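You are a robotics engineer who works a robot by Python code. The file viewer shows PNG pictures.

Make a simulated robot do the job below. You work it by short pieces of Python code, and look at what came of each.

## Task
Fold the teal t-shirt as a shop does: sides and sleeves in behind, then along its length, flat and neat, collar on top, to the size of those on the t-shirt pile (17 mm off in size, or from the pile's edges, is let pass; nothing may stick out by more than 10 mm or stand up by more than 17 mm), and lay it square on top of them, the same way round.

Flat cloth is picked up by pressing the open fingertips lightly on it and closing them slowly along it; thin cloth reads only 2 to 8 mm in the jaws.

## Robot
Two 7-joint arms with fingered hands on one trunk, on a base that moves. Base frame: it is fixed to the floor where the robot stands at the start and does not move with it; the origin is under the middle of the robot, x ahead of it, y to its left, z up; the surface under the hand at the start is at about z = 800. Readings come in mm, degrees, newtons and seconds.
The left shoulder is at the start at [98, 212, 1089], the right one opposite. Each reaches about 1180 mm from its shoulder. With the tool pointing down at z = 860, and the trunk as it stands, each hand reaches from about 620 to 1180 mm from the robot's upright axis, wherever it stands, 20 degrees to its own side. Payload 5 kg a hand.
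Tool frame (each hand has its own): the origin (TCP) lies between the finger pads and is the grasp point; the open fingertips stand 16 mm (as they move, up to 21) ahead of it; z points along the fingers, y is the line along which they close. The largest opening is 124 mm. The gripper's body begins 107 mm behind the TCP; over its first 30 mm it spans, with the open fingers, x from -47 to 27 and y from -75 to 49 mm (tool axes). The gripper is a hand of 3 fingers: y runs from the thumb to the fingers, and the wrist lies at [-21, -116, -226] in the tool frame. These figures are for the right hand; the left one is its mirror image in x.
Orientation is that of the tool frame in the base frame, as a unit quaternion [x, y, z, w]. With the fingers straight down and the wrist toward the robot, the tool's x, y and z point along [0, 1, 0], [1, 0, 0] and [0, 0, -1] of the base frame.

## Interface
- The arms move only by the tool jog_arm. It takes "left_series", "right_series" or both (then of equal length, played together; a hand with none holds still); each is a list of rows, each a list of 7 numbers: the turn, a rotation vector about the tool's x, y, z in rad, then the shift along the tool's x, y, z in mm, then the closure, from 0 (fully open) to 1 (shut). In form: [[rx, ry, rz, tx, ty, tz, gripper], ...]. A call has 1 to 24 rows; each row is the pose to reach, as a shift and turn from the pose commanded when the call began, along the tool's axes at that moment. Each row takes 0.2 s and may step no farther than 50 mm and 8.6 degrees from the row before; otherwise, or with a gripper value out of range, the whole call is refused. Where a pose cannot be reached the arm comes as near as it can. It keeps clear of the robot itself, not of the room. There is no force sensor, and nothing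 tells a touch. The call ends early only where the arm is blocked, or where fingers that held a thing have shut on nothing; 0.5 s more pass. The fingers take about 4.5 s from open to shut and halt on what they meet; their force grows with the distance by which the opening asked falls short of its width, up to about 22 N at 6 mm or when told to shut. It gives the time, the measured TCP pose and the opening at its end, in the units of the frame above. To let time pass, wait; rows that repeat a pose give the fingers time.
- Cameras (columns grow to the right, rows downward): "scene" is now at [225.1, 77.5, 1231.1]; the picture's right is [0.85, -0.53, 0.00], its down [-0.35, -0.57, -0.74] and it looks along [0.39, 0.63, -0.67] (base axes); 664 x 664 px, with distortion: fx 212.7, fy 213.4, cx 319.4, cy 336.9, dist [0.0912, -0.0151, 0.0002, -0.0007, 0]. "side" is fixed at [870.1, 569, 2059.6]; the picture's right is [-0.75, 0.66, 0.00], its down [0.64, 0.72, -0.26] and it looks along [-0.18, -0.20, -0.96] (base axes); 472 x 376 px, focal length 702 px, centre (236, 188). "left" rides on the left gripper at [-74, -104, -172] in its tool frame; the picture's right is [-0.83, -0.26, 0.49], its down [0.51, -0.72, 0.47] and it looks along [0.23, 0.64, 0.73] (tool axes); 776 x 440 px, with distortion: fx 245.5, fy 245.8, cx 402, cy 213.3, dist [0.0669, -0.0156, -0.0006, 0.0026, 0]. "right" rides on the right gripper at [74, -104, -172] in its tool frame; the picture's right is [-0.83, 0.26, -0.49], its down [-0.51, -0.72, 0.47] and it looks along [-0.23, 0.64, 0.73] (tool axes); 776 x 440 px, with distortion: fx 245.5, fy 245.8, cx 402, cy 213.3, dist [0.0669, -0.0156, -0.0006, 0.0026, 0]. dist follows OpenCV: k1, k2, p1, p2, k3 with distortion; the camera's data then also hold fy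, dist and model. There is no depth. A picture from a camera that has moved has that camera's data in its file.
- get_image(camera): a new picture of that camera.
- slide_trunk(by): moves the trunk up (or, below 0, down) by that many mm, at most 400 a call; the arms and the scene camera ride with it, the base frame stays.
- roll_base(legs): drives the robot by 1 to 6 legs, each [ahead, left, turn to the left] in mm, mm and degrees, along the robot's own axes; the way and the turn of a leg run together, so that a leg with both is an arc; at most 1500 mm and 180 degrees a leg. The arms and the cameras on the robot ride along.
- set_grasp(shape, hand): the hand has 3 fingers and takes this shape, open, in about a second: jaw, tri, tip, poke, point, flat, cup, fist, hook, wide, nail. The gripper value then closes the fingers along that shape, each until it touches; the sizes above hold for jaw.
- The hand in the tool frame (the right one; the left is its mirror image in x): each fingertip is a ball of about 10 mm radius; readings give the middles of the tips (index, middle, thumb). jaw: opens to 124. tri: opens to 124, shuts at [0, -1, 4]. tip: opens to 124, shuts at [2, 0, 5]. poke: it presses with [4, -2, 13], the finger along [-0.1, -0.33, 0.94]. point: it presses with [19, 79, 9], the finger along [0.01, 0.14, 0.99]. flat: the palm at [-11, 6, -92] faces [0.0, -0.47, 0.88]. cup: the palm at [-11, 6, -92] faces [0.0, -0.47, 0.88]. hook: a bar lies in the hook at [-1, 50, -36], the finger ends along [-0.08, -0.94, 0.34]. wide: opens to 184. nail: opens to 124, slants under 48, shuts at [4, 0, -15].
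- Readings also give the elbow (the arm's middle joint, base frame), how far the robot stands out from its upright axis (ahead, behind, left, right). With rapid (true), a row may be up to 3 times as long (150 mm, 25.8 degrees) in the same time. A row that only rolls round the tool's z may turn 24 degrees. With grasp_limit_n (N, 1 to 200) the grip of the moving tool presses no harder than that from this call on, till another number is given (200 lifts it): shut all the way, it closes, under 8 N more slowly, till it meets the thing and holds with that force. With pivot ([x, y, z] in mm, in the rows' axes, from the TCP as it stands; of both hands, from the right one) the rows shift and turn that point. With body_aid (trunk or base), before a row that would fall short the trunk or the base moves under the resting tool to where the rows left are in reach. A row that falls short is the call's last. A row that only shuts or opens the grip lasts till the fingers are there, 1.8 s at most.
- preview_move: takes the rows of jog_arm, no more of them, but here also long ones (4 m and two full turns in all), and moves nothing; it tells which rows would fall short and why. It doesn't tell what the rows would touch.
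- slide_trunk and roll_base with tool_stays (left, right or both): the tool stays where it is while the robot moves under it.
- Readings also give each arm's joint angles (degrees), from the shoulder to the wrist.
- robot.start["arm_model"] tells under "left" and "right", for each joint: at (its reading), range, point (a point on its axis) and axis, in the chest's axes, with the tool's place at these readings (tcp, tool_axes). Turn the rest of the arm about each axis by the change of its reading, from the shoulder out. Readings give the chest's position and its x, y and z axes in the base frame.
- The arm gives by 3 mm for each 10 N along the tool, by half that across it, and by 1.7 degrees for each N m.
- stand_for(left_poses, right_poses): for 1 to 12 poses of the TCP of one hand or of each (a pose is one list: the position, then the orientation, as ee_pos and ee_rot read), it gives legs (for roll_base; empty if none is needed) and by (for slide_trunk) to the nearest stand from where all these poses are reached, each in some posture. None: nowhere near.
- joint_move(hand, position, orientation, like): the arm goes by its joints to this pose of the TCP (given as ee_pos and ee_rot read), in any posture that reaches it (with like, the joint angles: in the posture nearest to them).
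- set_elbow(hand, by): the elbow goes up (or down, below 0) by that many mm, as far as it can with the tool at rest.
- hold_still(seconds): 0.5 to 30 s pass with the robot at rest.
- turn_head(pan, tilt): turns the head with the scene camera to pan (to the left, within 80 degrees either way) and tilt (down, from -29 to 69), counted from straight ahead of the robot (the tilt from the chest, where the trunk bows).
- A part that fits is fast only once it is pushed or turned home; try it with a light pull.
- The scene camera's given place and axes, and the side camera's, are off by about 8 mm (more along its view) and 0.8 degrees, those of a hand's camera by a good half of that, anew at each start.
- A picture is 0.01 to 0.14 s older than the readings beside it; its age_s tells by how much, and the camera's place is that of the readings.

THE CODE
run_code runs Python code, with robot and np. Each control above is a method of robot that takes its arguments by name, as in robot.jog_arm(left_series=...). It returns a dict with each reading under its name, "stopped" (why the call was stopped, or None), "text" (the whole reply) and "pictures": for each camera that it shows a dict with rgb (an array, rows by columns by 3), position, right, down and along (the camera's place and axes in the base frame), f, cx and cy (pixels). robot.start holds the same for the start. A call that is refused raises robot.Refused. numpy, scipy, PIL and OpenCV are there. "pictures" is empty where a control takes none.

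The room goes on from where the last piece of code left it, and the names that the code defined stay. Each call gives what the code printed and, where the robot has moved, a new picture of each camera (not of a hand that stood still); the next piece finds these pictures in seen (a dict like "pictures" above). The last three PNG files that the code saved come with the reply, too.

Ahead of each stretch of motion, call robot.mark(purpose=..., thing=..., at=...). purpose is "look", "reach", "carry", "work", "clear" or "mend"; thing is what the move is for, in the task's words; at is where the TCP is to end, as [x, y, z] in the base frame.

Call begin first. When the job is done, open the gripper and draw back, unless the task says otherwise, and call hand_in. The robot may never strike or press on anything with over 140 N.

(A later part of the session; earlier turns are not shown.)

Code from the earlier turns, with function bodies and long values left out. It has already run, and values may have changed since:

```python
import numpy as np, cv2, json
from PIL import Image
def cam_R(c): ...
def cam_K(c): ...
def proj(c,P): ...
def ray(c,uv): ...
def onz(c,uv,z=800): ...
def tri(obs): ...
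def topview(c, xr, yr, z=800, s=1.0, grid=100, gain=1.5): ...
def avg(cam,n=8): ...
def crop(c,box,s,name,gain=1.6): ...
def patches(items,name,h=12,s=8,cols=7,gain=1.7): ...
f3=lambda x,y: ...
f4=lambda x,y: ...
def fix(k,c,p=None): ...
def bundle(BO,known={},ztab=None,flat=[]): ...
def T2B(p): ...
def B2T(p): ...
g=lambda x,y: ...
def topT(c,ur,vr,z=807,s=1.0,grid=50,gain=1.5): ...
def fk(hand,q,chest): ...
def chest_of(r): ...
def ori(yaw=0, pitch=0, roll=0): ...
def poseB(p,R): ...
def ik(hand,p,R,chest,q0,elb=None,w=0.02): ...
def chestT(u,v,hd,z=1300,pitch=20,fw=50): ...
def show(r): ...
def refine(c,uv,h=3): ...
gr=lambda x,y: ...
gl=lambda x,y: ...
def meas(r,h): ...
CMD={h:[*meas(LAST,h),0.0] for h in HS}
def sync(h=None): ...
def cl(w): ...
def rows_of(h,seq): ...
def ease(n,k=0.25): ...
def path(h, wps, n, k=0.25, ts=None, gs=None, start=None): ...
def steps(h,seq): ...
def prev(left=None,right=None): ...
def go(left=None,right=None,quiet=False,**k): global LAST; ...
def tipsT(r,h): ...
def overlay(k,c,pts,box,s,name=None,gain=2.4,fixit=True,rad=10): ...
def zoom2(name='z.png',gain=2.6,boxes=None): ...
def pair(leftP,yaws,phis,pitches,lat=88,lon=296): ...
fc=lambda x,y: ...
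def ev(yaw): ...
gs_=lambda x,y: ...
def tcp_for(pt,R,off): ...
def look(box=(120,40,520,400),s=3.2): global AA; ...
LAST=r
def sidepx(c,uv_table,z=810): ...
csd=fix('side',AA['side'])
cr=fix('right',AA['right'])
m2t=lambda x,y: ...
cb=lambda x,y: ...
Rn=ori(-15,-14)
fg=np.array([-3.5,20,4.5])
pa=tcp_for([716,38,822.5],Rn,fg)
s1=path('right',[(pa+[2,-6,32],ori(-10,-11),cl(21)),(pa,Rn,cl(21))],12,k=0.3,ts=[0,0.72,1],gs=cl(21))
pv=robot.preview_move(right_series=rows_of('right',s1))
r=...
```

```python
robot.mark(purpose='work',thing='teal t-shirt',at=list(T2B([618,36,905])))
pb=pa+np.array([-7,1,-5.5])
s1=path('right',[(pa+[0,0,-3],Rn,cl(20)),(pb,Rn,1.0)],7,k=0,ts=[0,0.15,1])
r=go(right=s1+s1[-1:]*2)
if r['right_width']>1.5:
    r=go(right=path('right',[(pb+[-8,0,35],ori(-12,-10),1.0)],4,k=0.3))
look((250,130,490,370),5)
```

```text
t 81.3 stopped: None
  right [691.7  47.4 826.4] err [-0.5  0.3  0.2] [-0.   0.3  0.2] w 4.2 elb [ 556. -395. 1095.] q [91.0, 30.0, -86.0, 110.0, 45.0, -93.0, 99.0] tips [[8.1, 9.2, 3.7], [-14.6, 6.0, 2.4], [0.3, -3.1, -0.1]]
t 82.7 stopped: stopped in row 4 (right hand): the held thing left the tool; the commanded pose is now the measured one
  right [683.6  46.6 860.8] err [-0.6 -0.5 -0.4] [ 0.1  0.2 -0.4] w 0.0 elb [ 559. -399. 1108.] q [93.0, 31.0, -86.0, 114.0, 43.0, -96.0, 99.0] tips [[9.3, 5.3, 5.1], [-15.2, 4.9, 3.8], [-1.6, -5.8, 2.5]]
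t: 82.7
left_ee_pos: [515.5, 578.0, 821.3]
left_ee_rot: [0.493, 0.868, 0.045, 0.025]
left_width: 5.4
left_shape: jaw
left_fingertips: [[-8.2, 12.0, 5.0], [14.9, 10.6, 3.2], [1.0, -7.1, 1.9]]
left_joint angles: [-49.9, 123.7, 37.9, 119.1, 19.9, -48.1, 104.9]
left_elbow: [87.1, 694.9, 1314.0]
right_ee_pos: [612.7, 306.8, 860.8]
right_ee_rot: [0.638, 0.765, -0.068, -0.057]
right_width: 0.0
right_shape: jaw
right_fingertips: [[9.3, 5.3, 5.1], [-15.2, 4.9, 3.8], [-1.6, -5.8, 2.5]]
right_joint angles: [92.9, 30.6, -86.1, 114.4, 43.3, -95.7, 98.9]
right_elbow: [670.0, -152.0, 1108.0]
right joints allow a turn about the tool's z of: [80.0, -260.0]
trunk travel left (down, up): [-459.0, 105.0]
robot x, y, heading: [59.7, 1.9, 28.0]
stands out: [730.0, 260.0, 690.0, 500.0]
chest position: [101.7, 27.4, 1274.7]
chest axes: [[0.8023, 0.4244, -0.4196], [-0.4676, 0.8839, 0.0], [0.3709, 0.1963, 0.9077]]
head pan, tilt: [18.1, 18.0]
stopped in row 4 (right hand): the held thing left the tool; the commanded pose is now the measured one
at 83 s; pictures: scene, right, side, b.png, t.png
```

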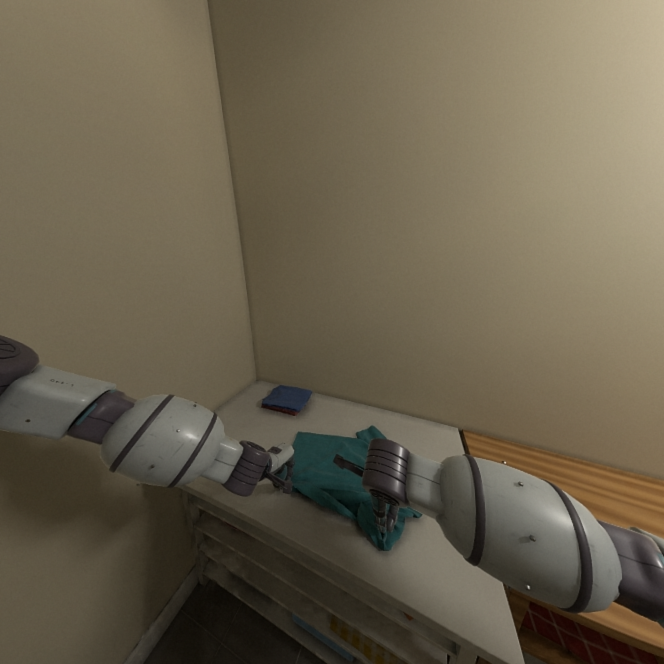

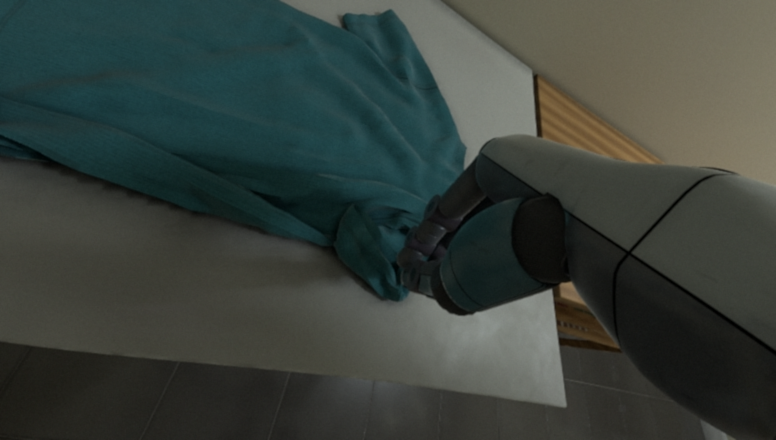

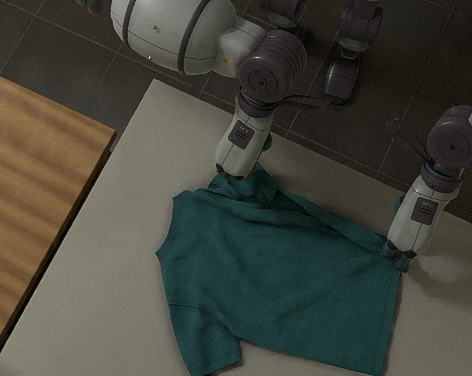

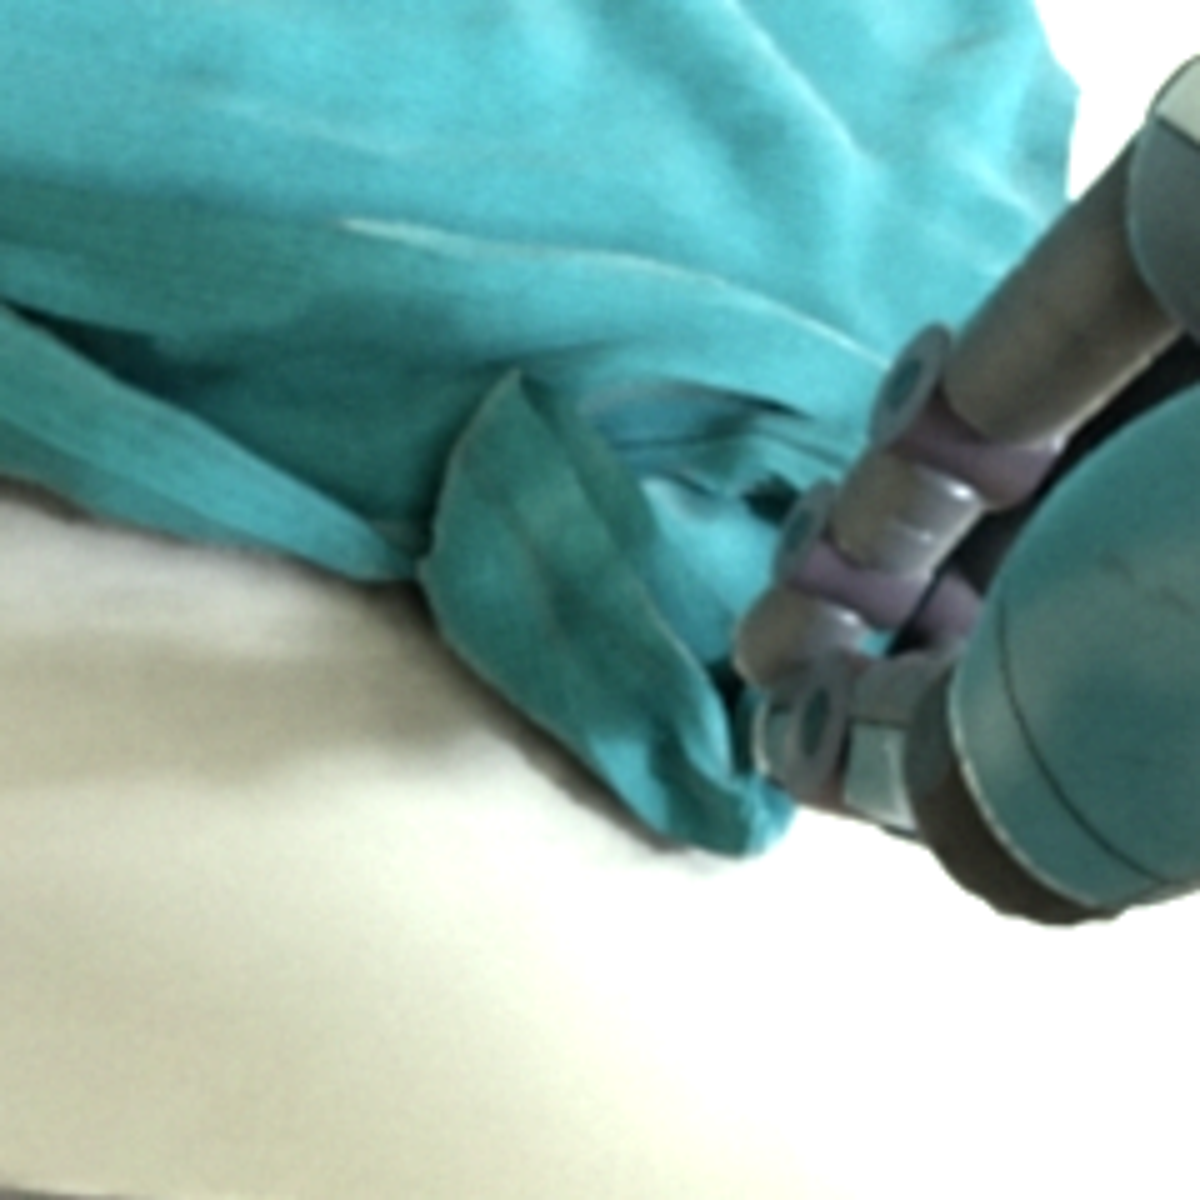

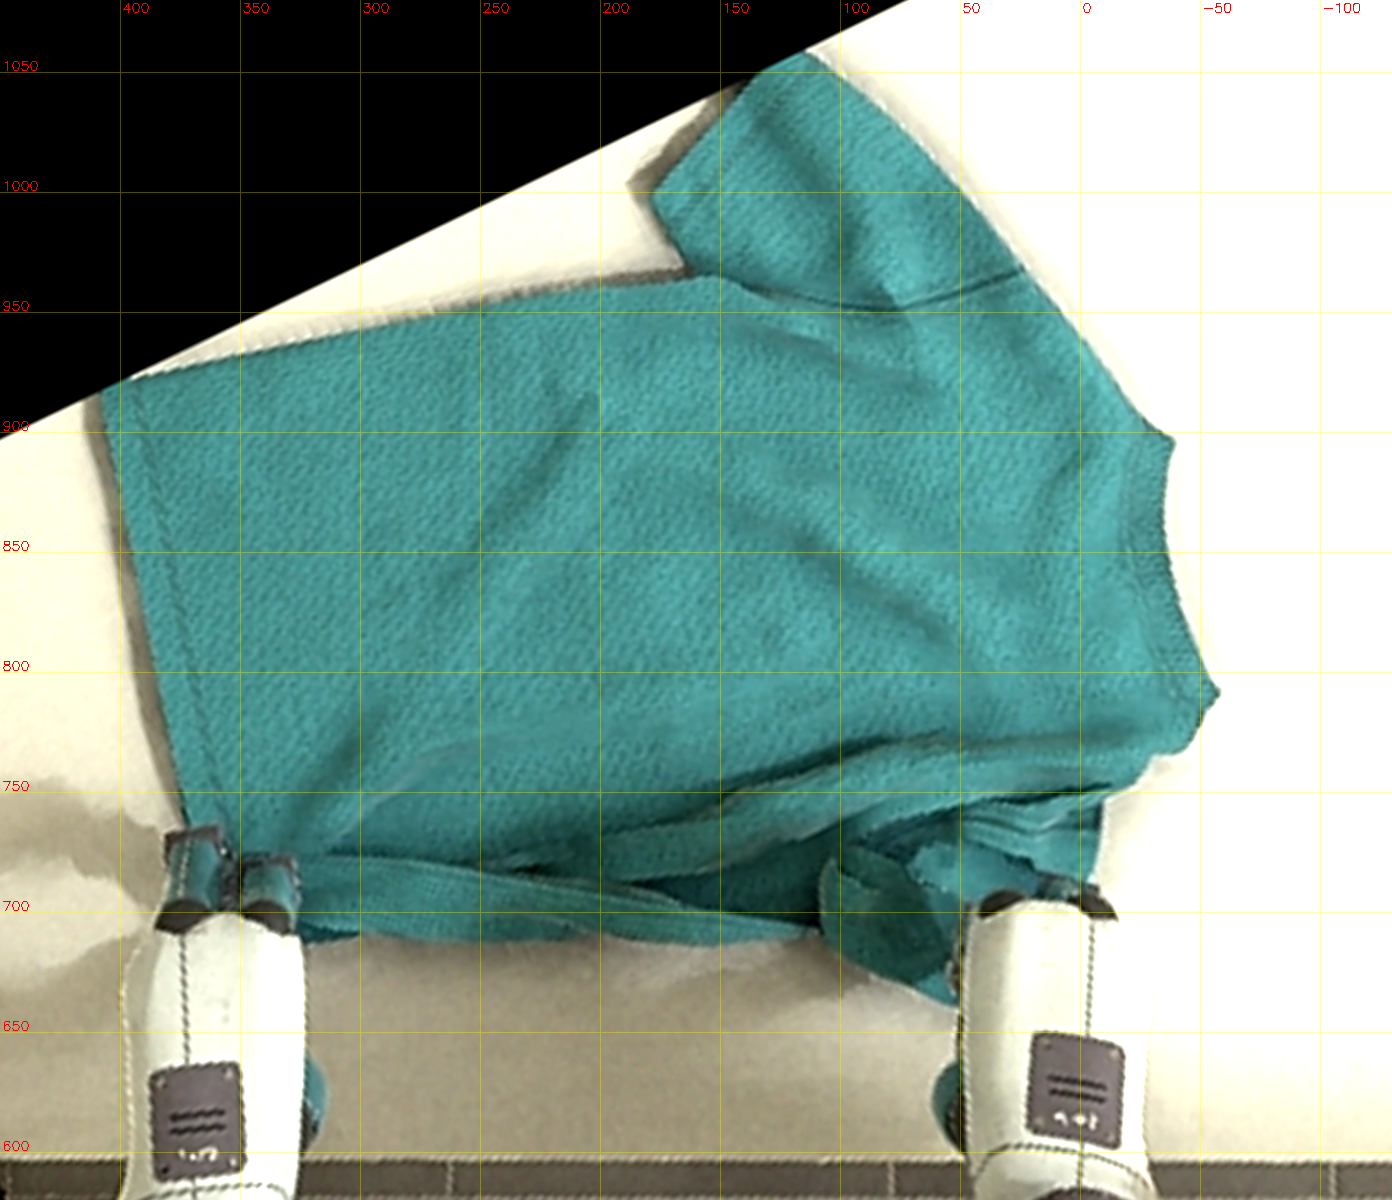

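```python
sync('right')
Rn=ori(-20,-3); pa=np.array([680,52,823.])
robot.mark(purpose='mend',thing='teal t-shirt',at=list(T2B(pa)))
s1=path('right',[(pa+[0,0,33],Rn,cl(42)),(pa,Rn,cl(42))],12,k=0.3,ts=[0,0.66,1],gs=cl(42))
r=go(right=s1); print(tipsT(r,'right').round(1))
crop(avg('right',4),(280,160,480,360),6,'b.png',3.2)
```

```text
t 85.5 stopped: None
  right [680.   51.6 823.3] err [-0.  -0.4  0.3] [ 0.   0.2 -0. ] w 42.9 elb [ 557. -375. 1081.] q [90.0, 27.0, -90.0, 114.0, 33.0, -101.0, 109.0] tips [[8.7, 29.6, 4.8], [-14.3, 30.6, 4.4], [0.9, -33.0, 2.9]]
[[710.5  49.7 816.9]
 [703.6  27.8 817.2]
 [649.2  63.8 822.2]]
at 86 s; pictures: scene, right, side, b.png
```

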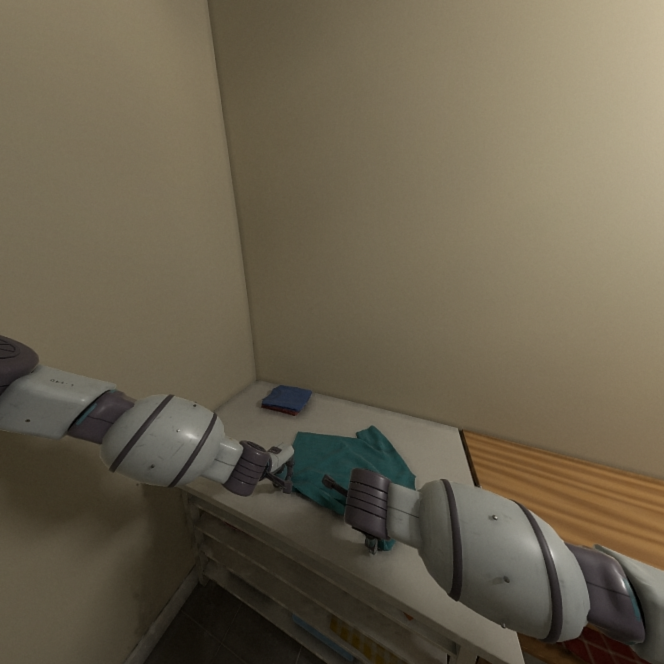

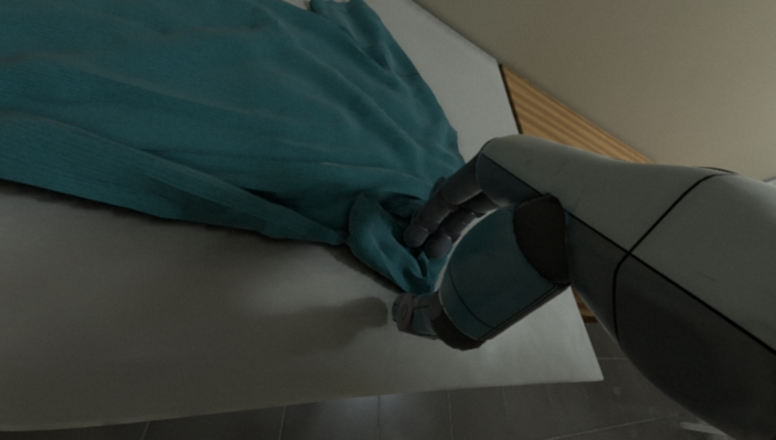

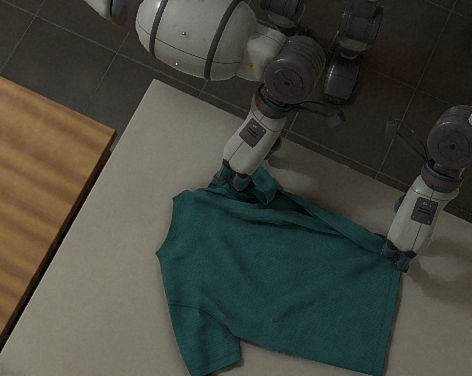

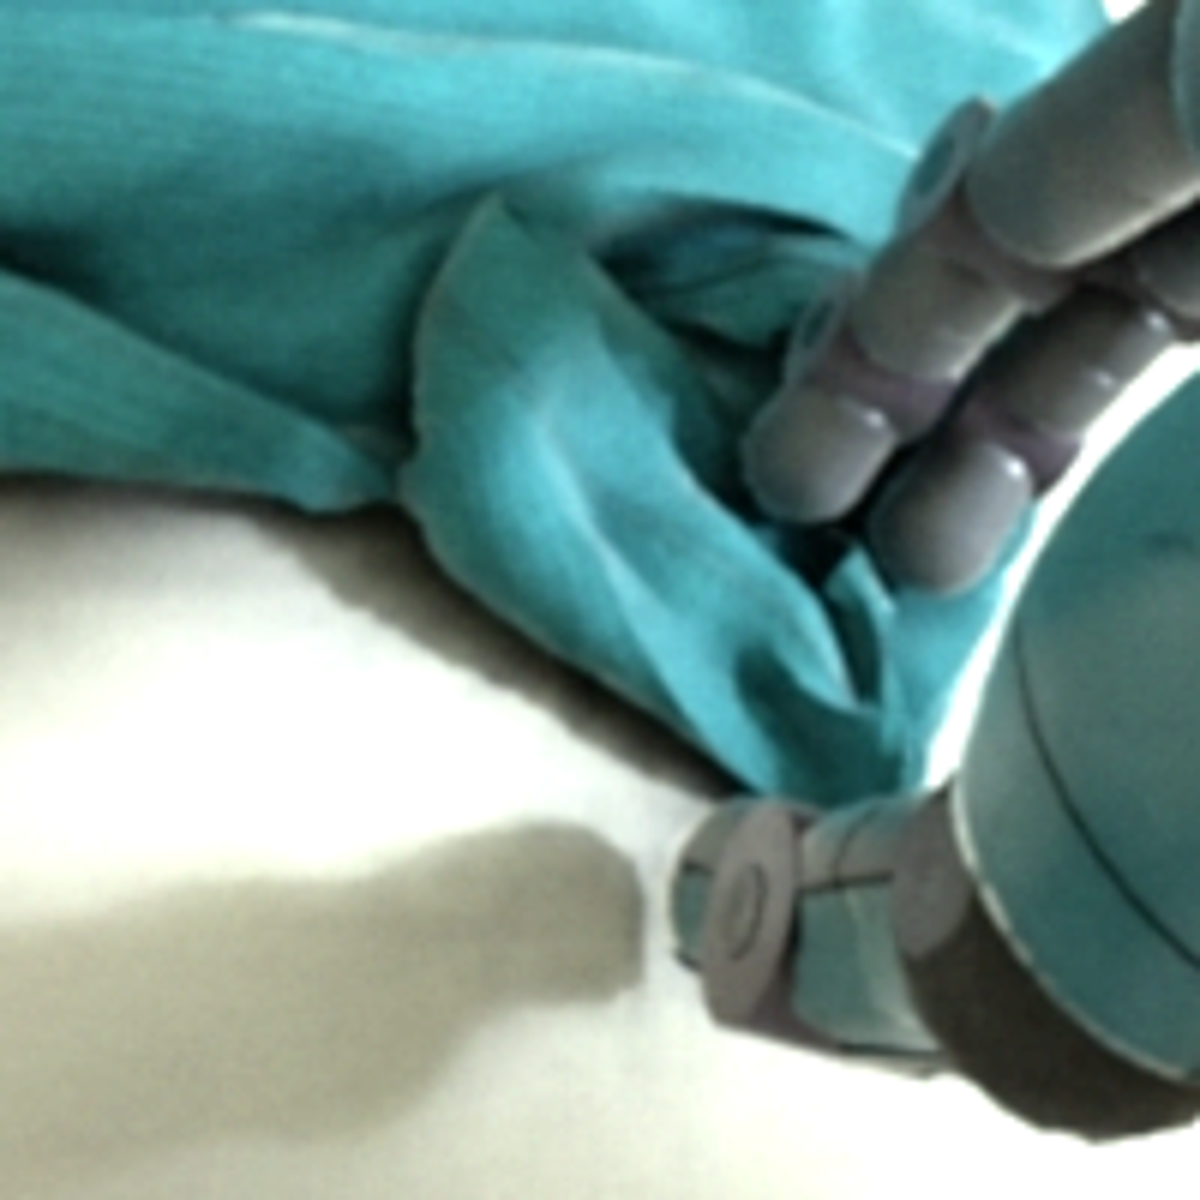

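```python
print(LAST['t'],CMD['right'][0],CMD['left'][0])
robot.mark(purpose='work',thing='teal t-shirt',at=list(T2B([618,36,905])))
Rc=ori(-20,1); pb=pa+np.array([-8,2,-2.0])
s1=path('right',[(pb,Rc,1.0)],10,k=0)
r=go(right=s1+s1[-1:]*2)
if r['right_width']>1.5:
    r=go(right=path('right',[(pb+[-12,-2,35],ori(-16,2),1.0)],4,k=0.3))
if r['stopped']: sync('right')
look((250,130,490,370),5)
```

```text
85.5 [680.  52. 823.] [699.17560043 334.06090726 821.2       ]
t 88.4 stopped: None
  right [671.9  53.9 821.3] err [-0.1 -0.1  0.3] [-0.  -0.2  0.1] w 4.8 elb [ 558. -367. 1076.] q [90.0, 26.0, -92.0, 115.0, 29.0, -104.0, 111.0] tips [[9.1, 9.0, 3.7], [-15.1, 6.8, 3.0], [1.3, -9.1, 2.2]]
t 89.7 stopped: None
  right [660.2  51.9 857. ] err [ 0.2 -0.1  1. ] [ 0.  -0.1  0.2] w 2.4 elb [ 564. -377. 1098.] q [93.0, 28.0, -92.0, 120.0, 30.0, -104.0, 109.0] tips [[9.1, 9.0, 3.7], [-16.6, 5.6, 3.4], [1.3, -9.1, 2.2]]
at 90 s; pictures: scene, right, side, b.png, t.png
```

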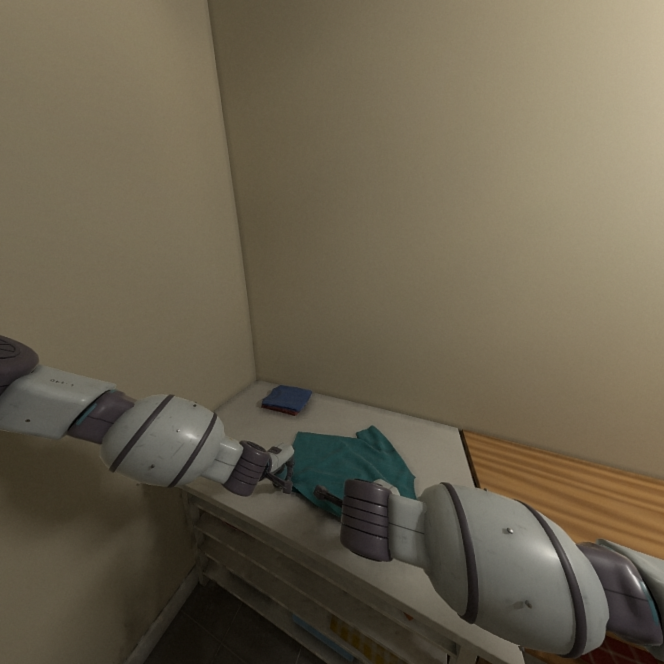

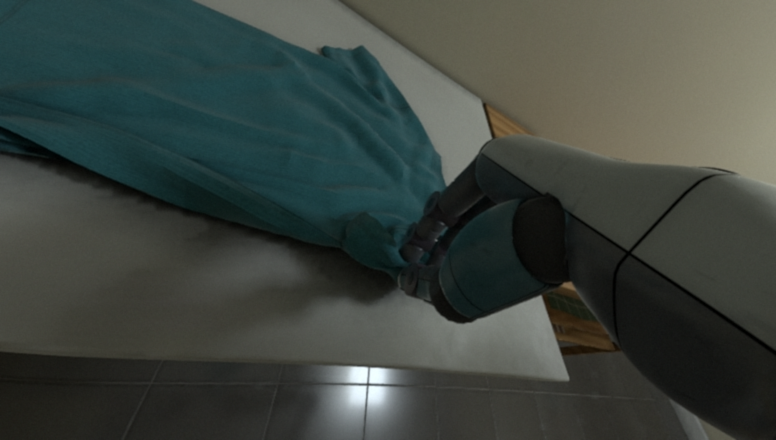

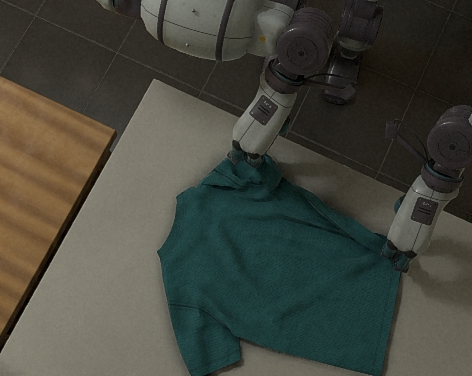

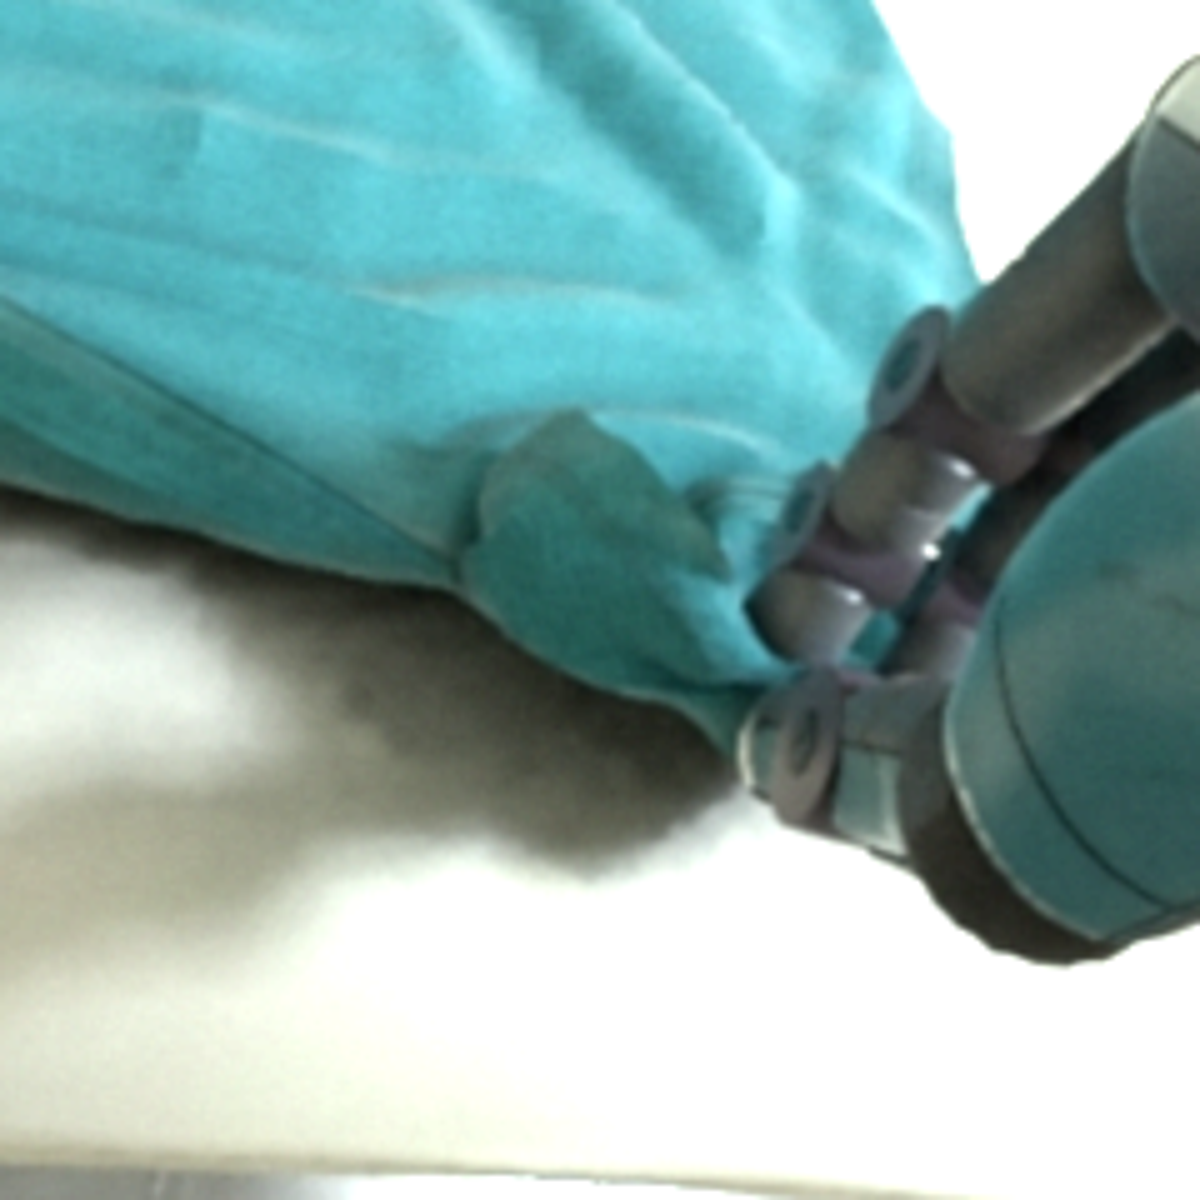

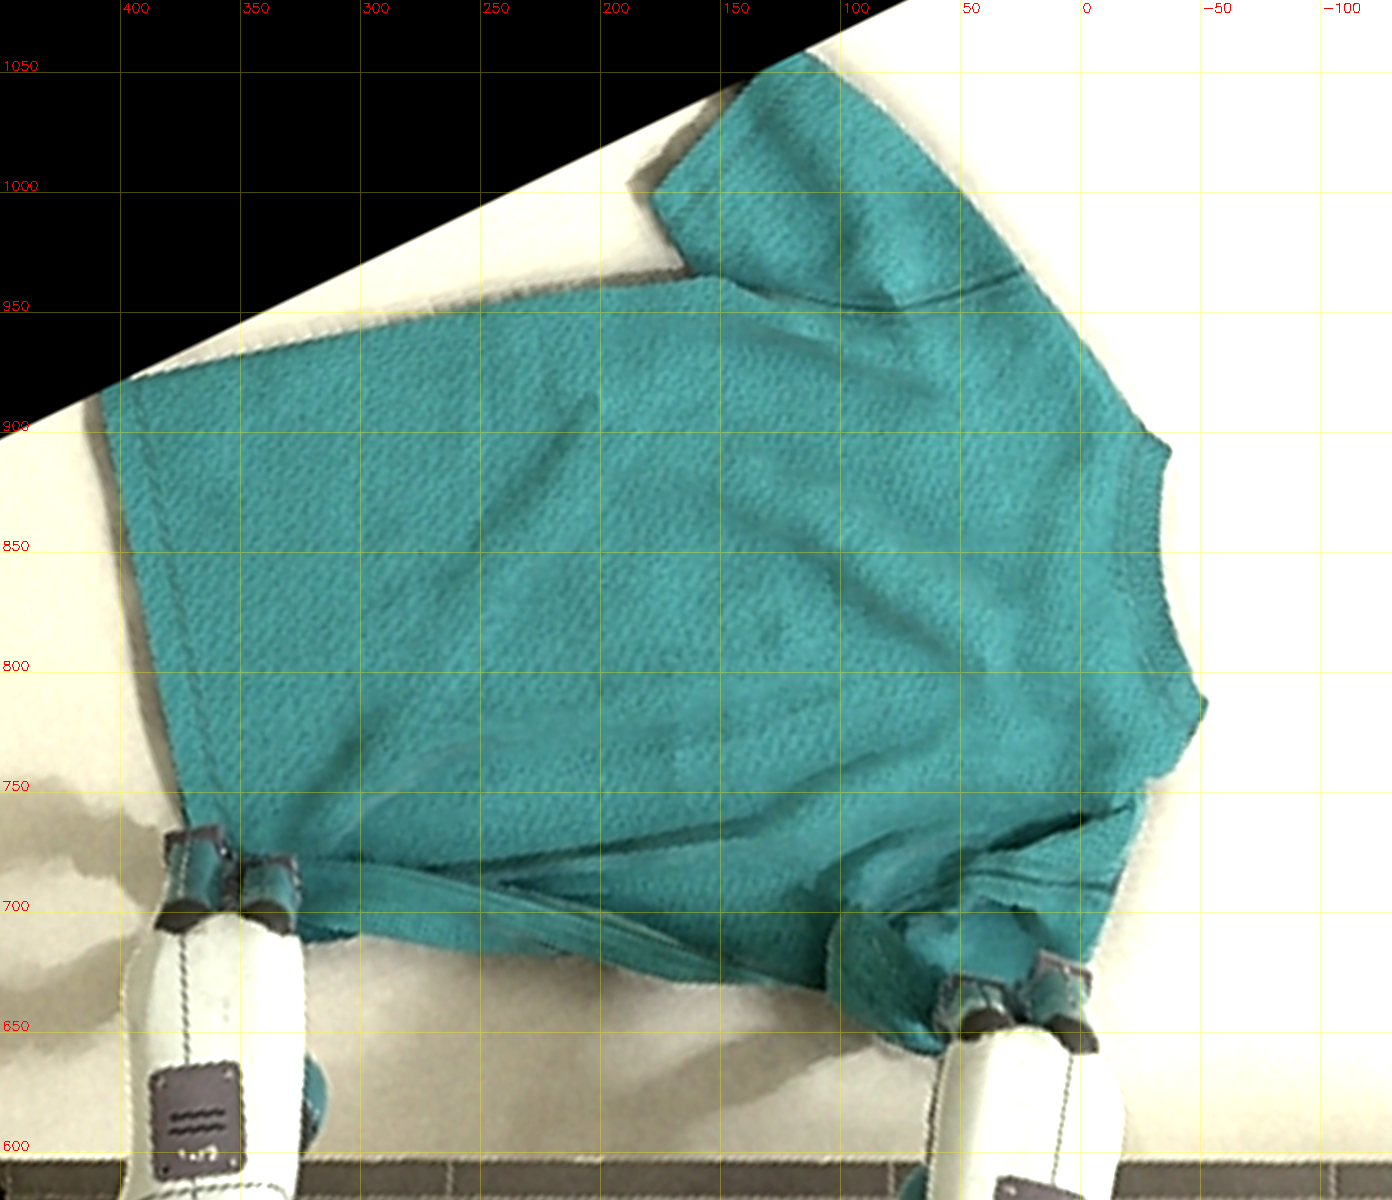

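```python
robot.mark(purpose='work',thing='teal t-shirt',at=list(T2B([640,52,888])))
r=go(right=path('right',[([640,52,888],ori(-2,4),1.0)],6,k=0.3))
if r['stopped']: sync('right')
look((150,100,490,370),4)
crop(AA['left'],(360,0,776,320),3,'c.png',3.0)
```

```text
t 91.5 stopped: None
  right [639.3  52.1 888.9] err [-0.7  0.1  0.9] [-0.1 -0.1  0.2] w 2.4 elb [ 564. -404. 1127.] q [96.0, 31.0, -94.0, 127.0, 29.0, -98.0, 101.0] tips [[9.1, 9.0, 3.7], [-16.6, 5.6, 3.4], [1.3, -9.1, 2.2]]
at 102 s; pictures: scene, right, side, b.png, t.png, c.png
```

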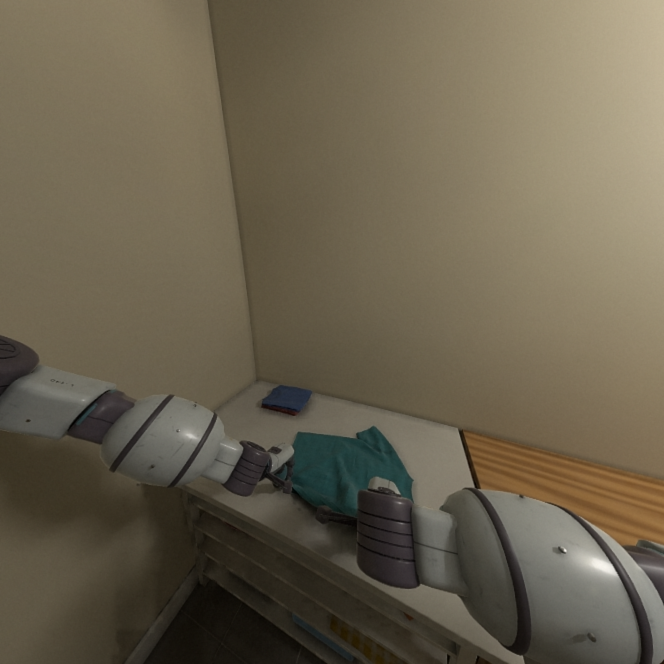

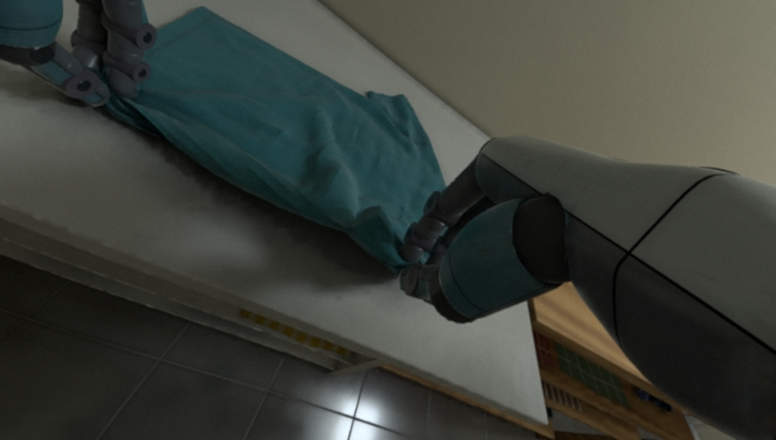

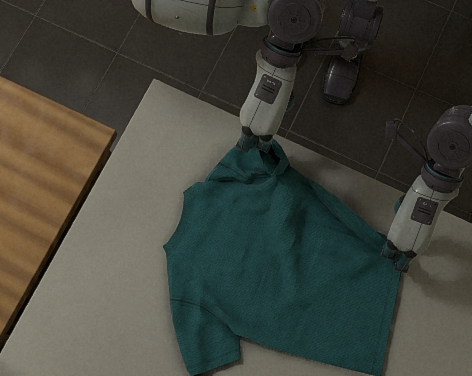

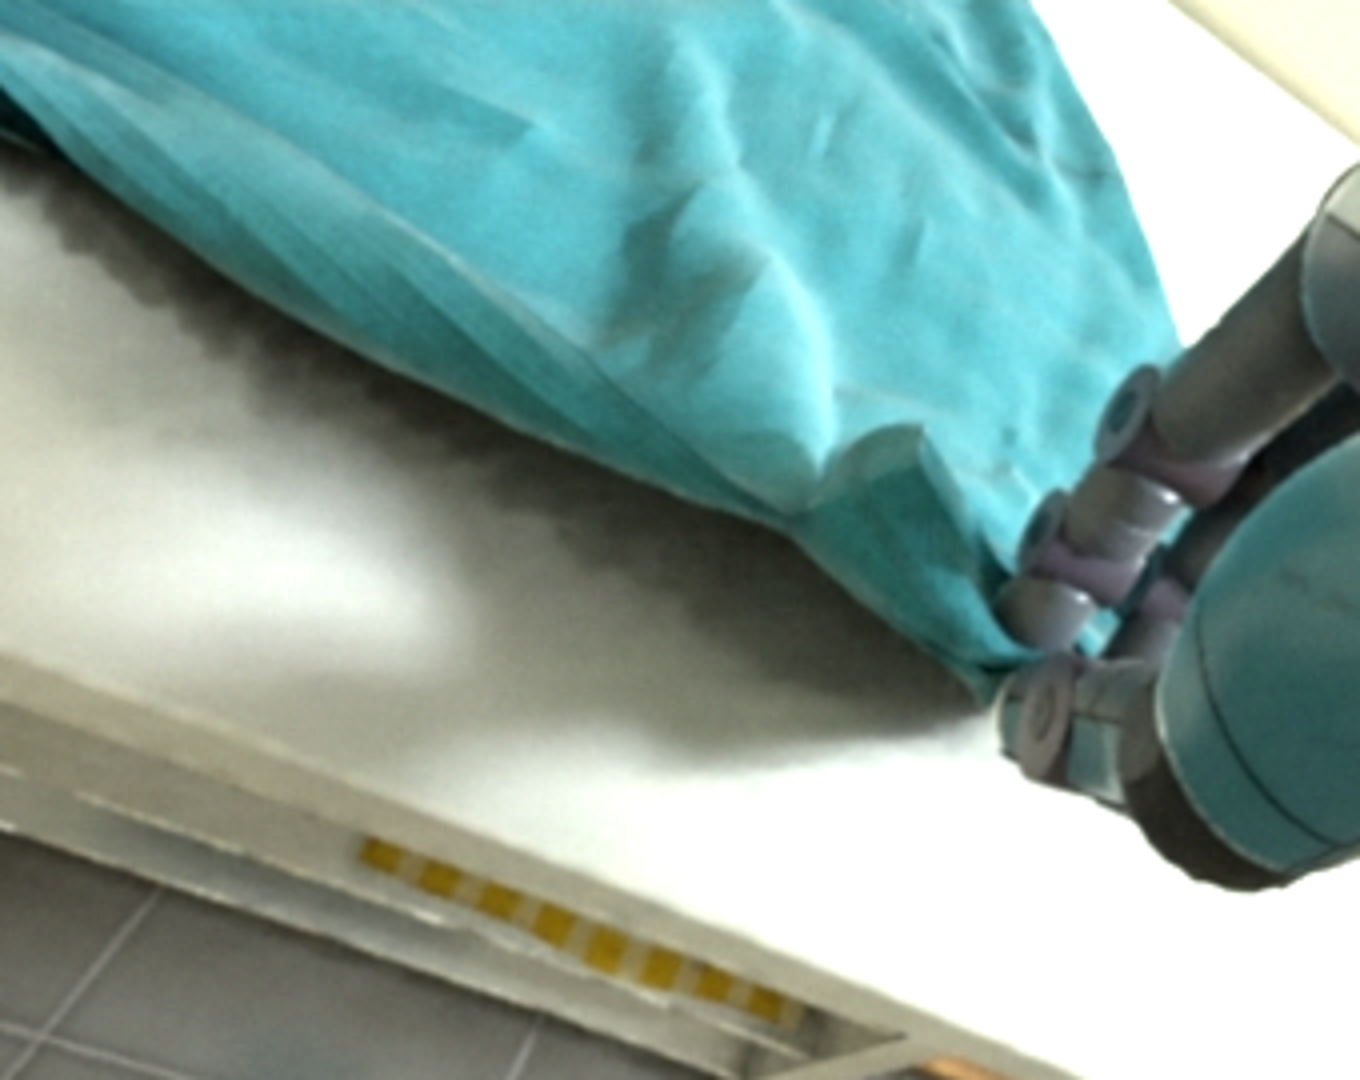

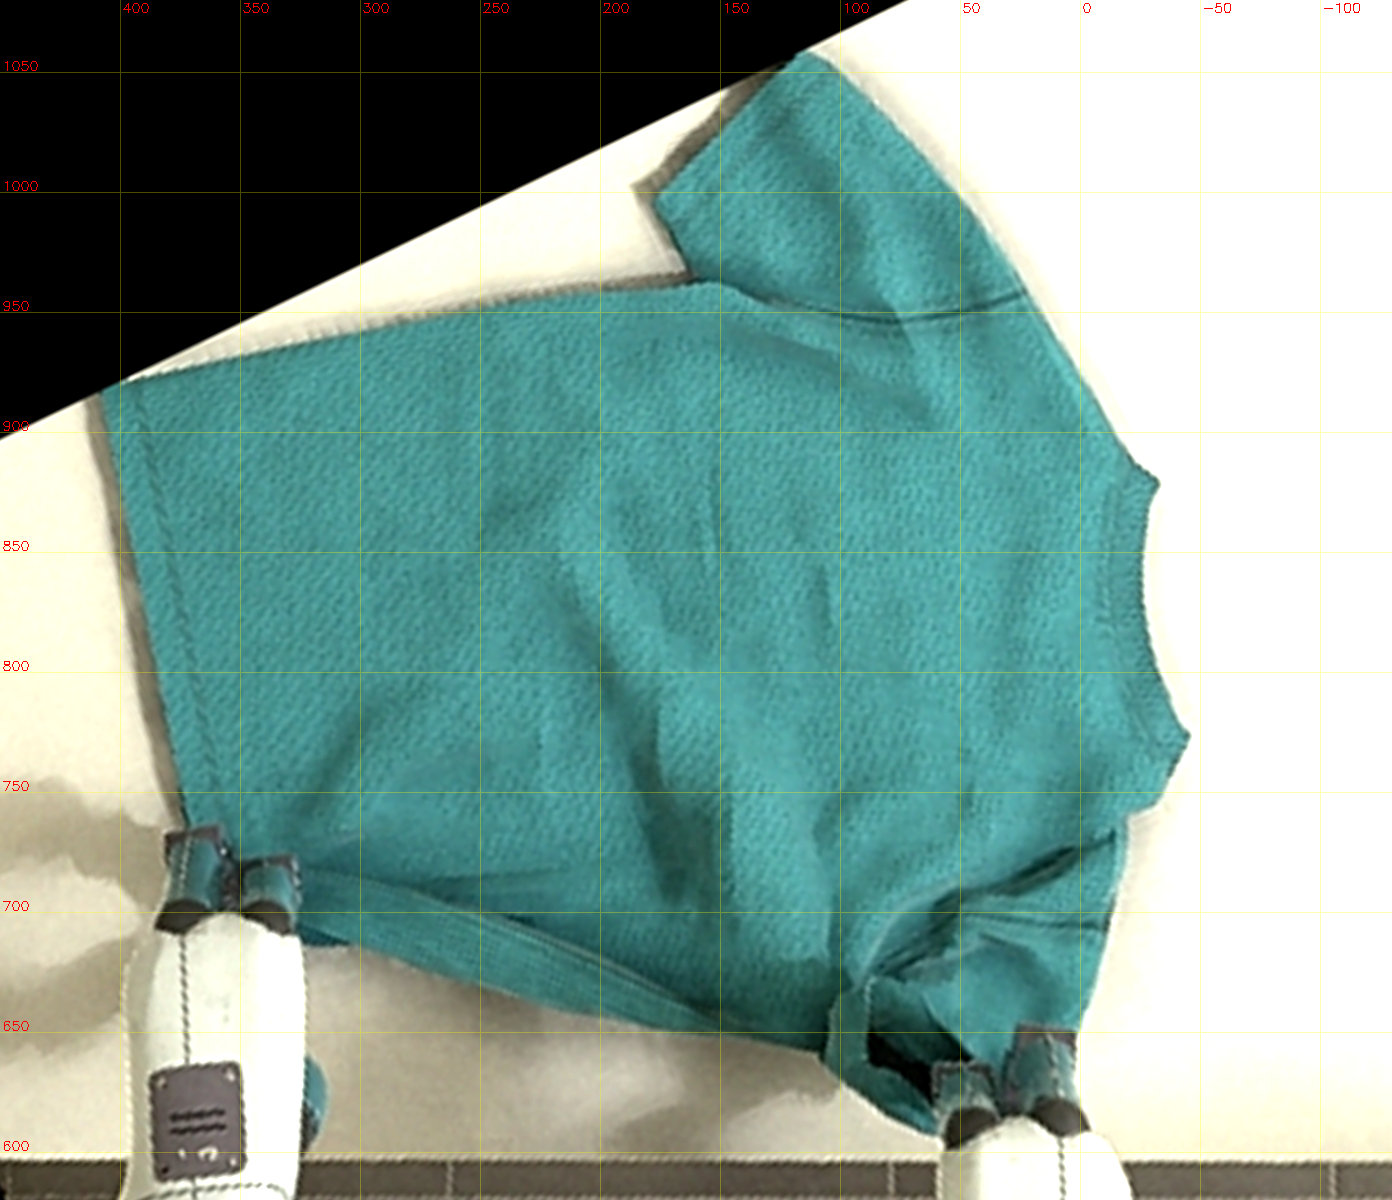

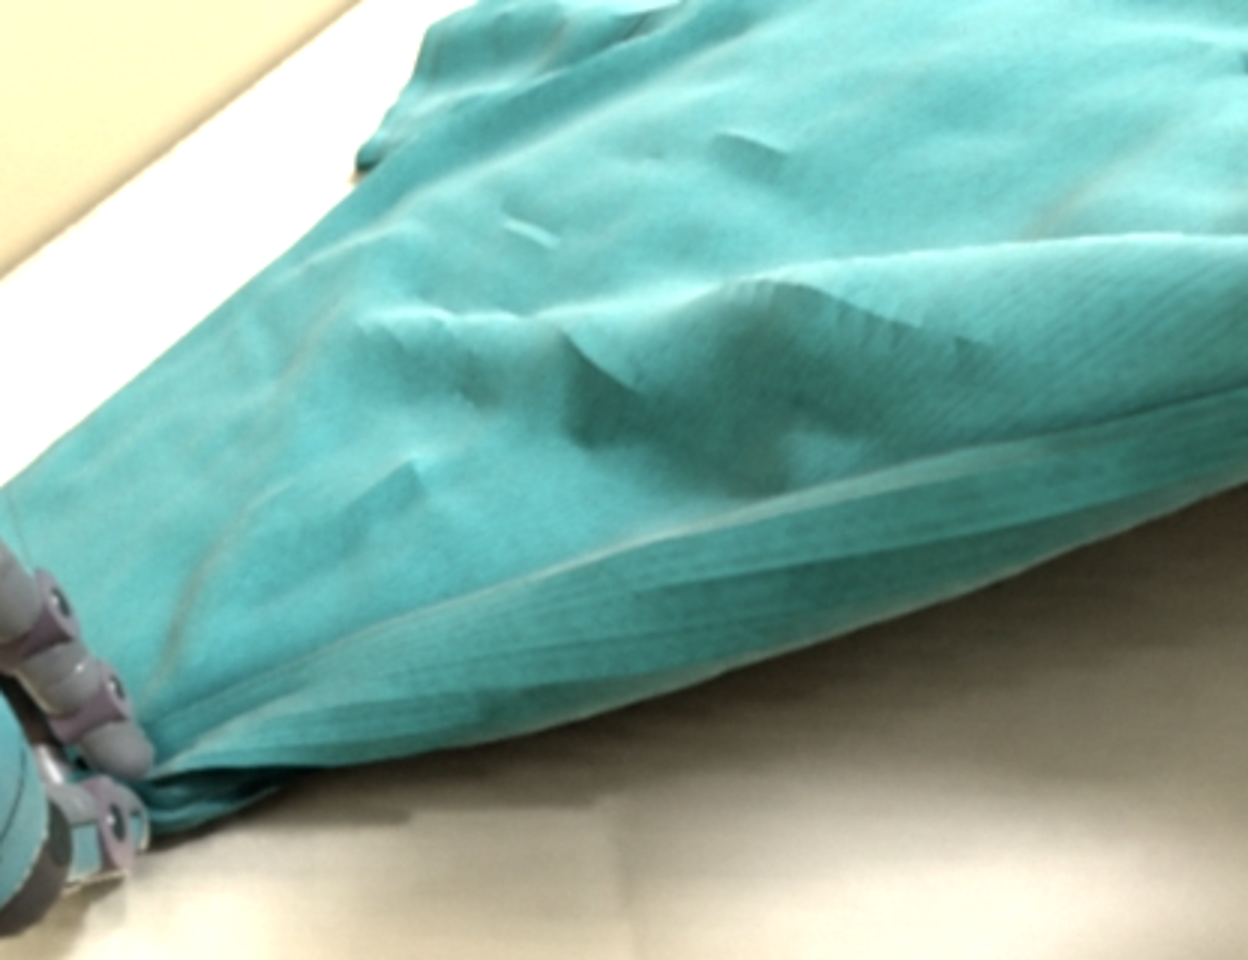

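```python
robot.mark(purpose='work',thing='teal t-shirt',at=list(T2B([803,76,846])))
sr=path('right',[([675,56,910],ori(6,2),1.0),([725,63,910],ori(14,-2),1.0),([772,71,882],ori(22,-7),1.0),([803,76,846],ori(28,-10),1.0)],14,k=0.25)
r=go(right=sr)
if r['stopped']: sync('right')
def look(box=(120,40,520,400),s=3.2,lbox=None,n=3):
    global AA
    AA={k:avg(k,n) for k in ['left','right','side']}
    crop(AA['right'],box,s,'b.png',3.0)
    if lbox: crop(AA['left'],lbox,3,'c.png',3.0)
    Image.fromarray(topT(fix('side',AA['side']),(580,1080),(-130,450),812,2.4,50,2.6)).save('t.png')
look((100,20,520,400),3,(360,0,776,320))
```

```text
t 106.7 stopped: None
  right [802.6  76.4 846. ] err [-0.4  0.4  0. ] [-0.1 -0.1  0.2] w 2.4 elb [ 580. -382. 1157.] q [100.0, 29.0, -92.0, 95.0, 56.0, -64.0, 50.0] tips [[9.2, 8.8, 5.4], [-16.5, 5.1, 1.5], [1.3, -9.1, 2.2]]
at 107 s; pictures: scene, right, side, b.png, c.png, t.png
```

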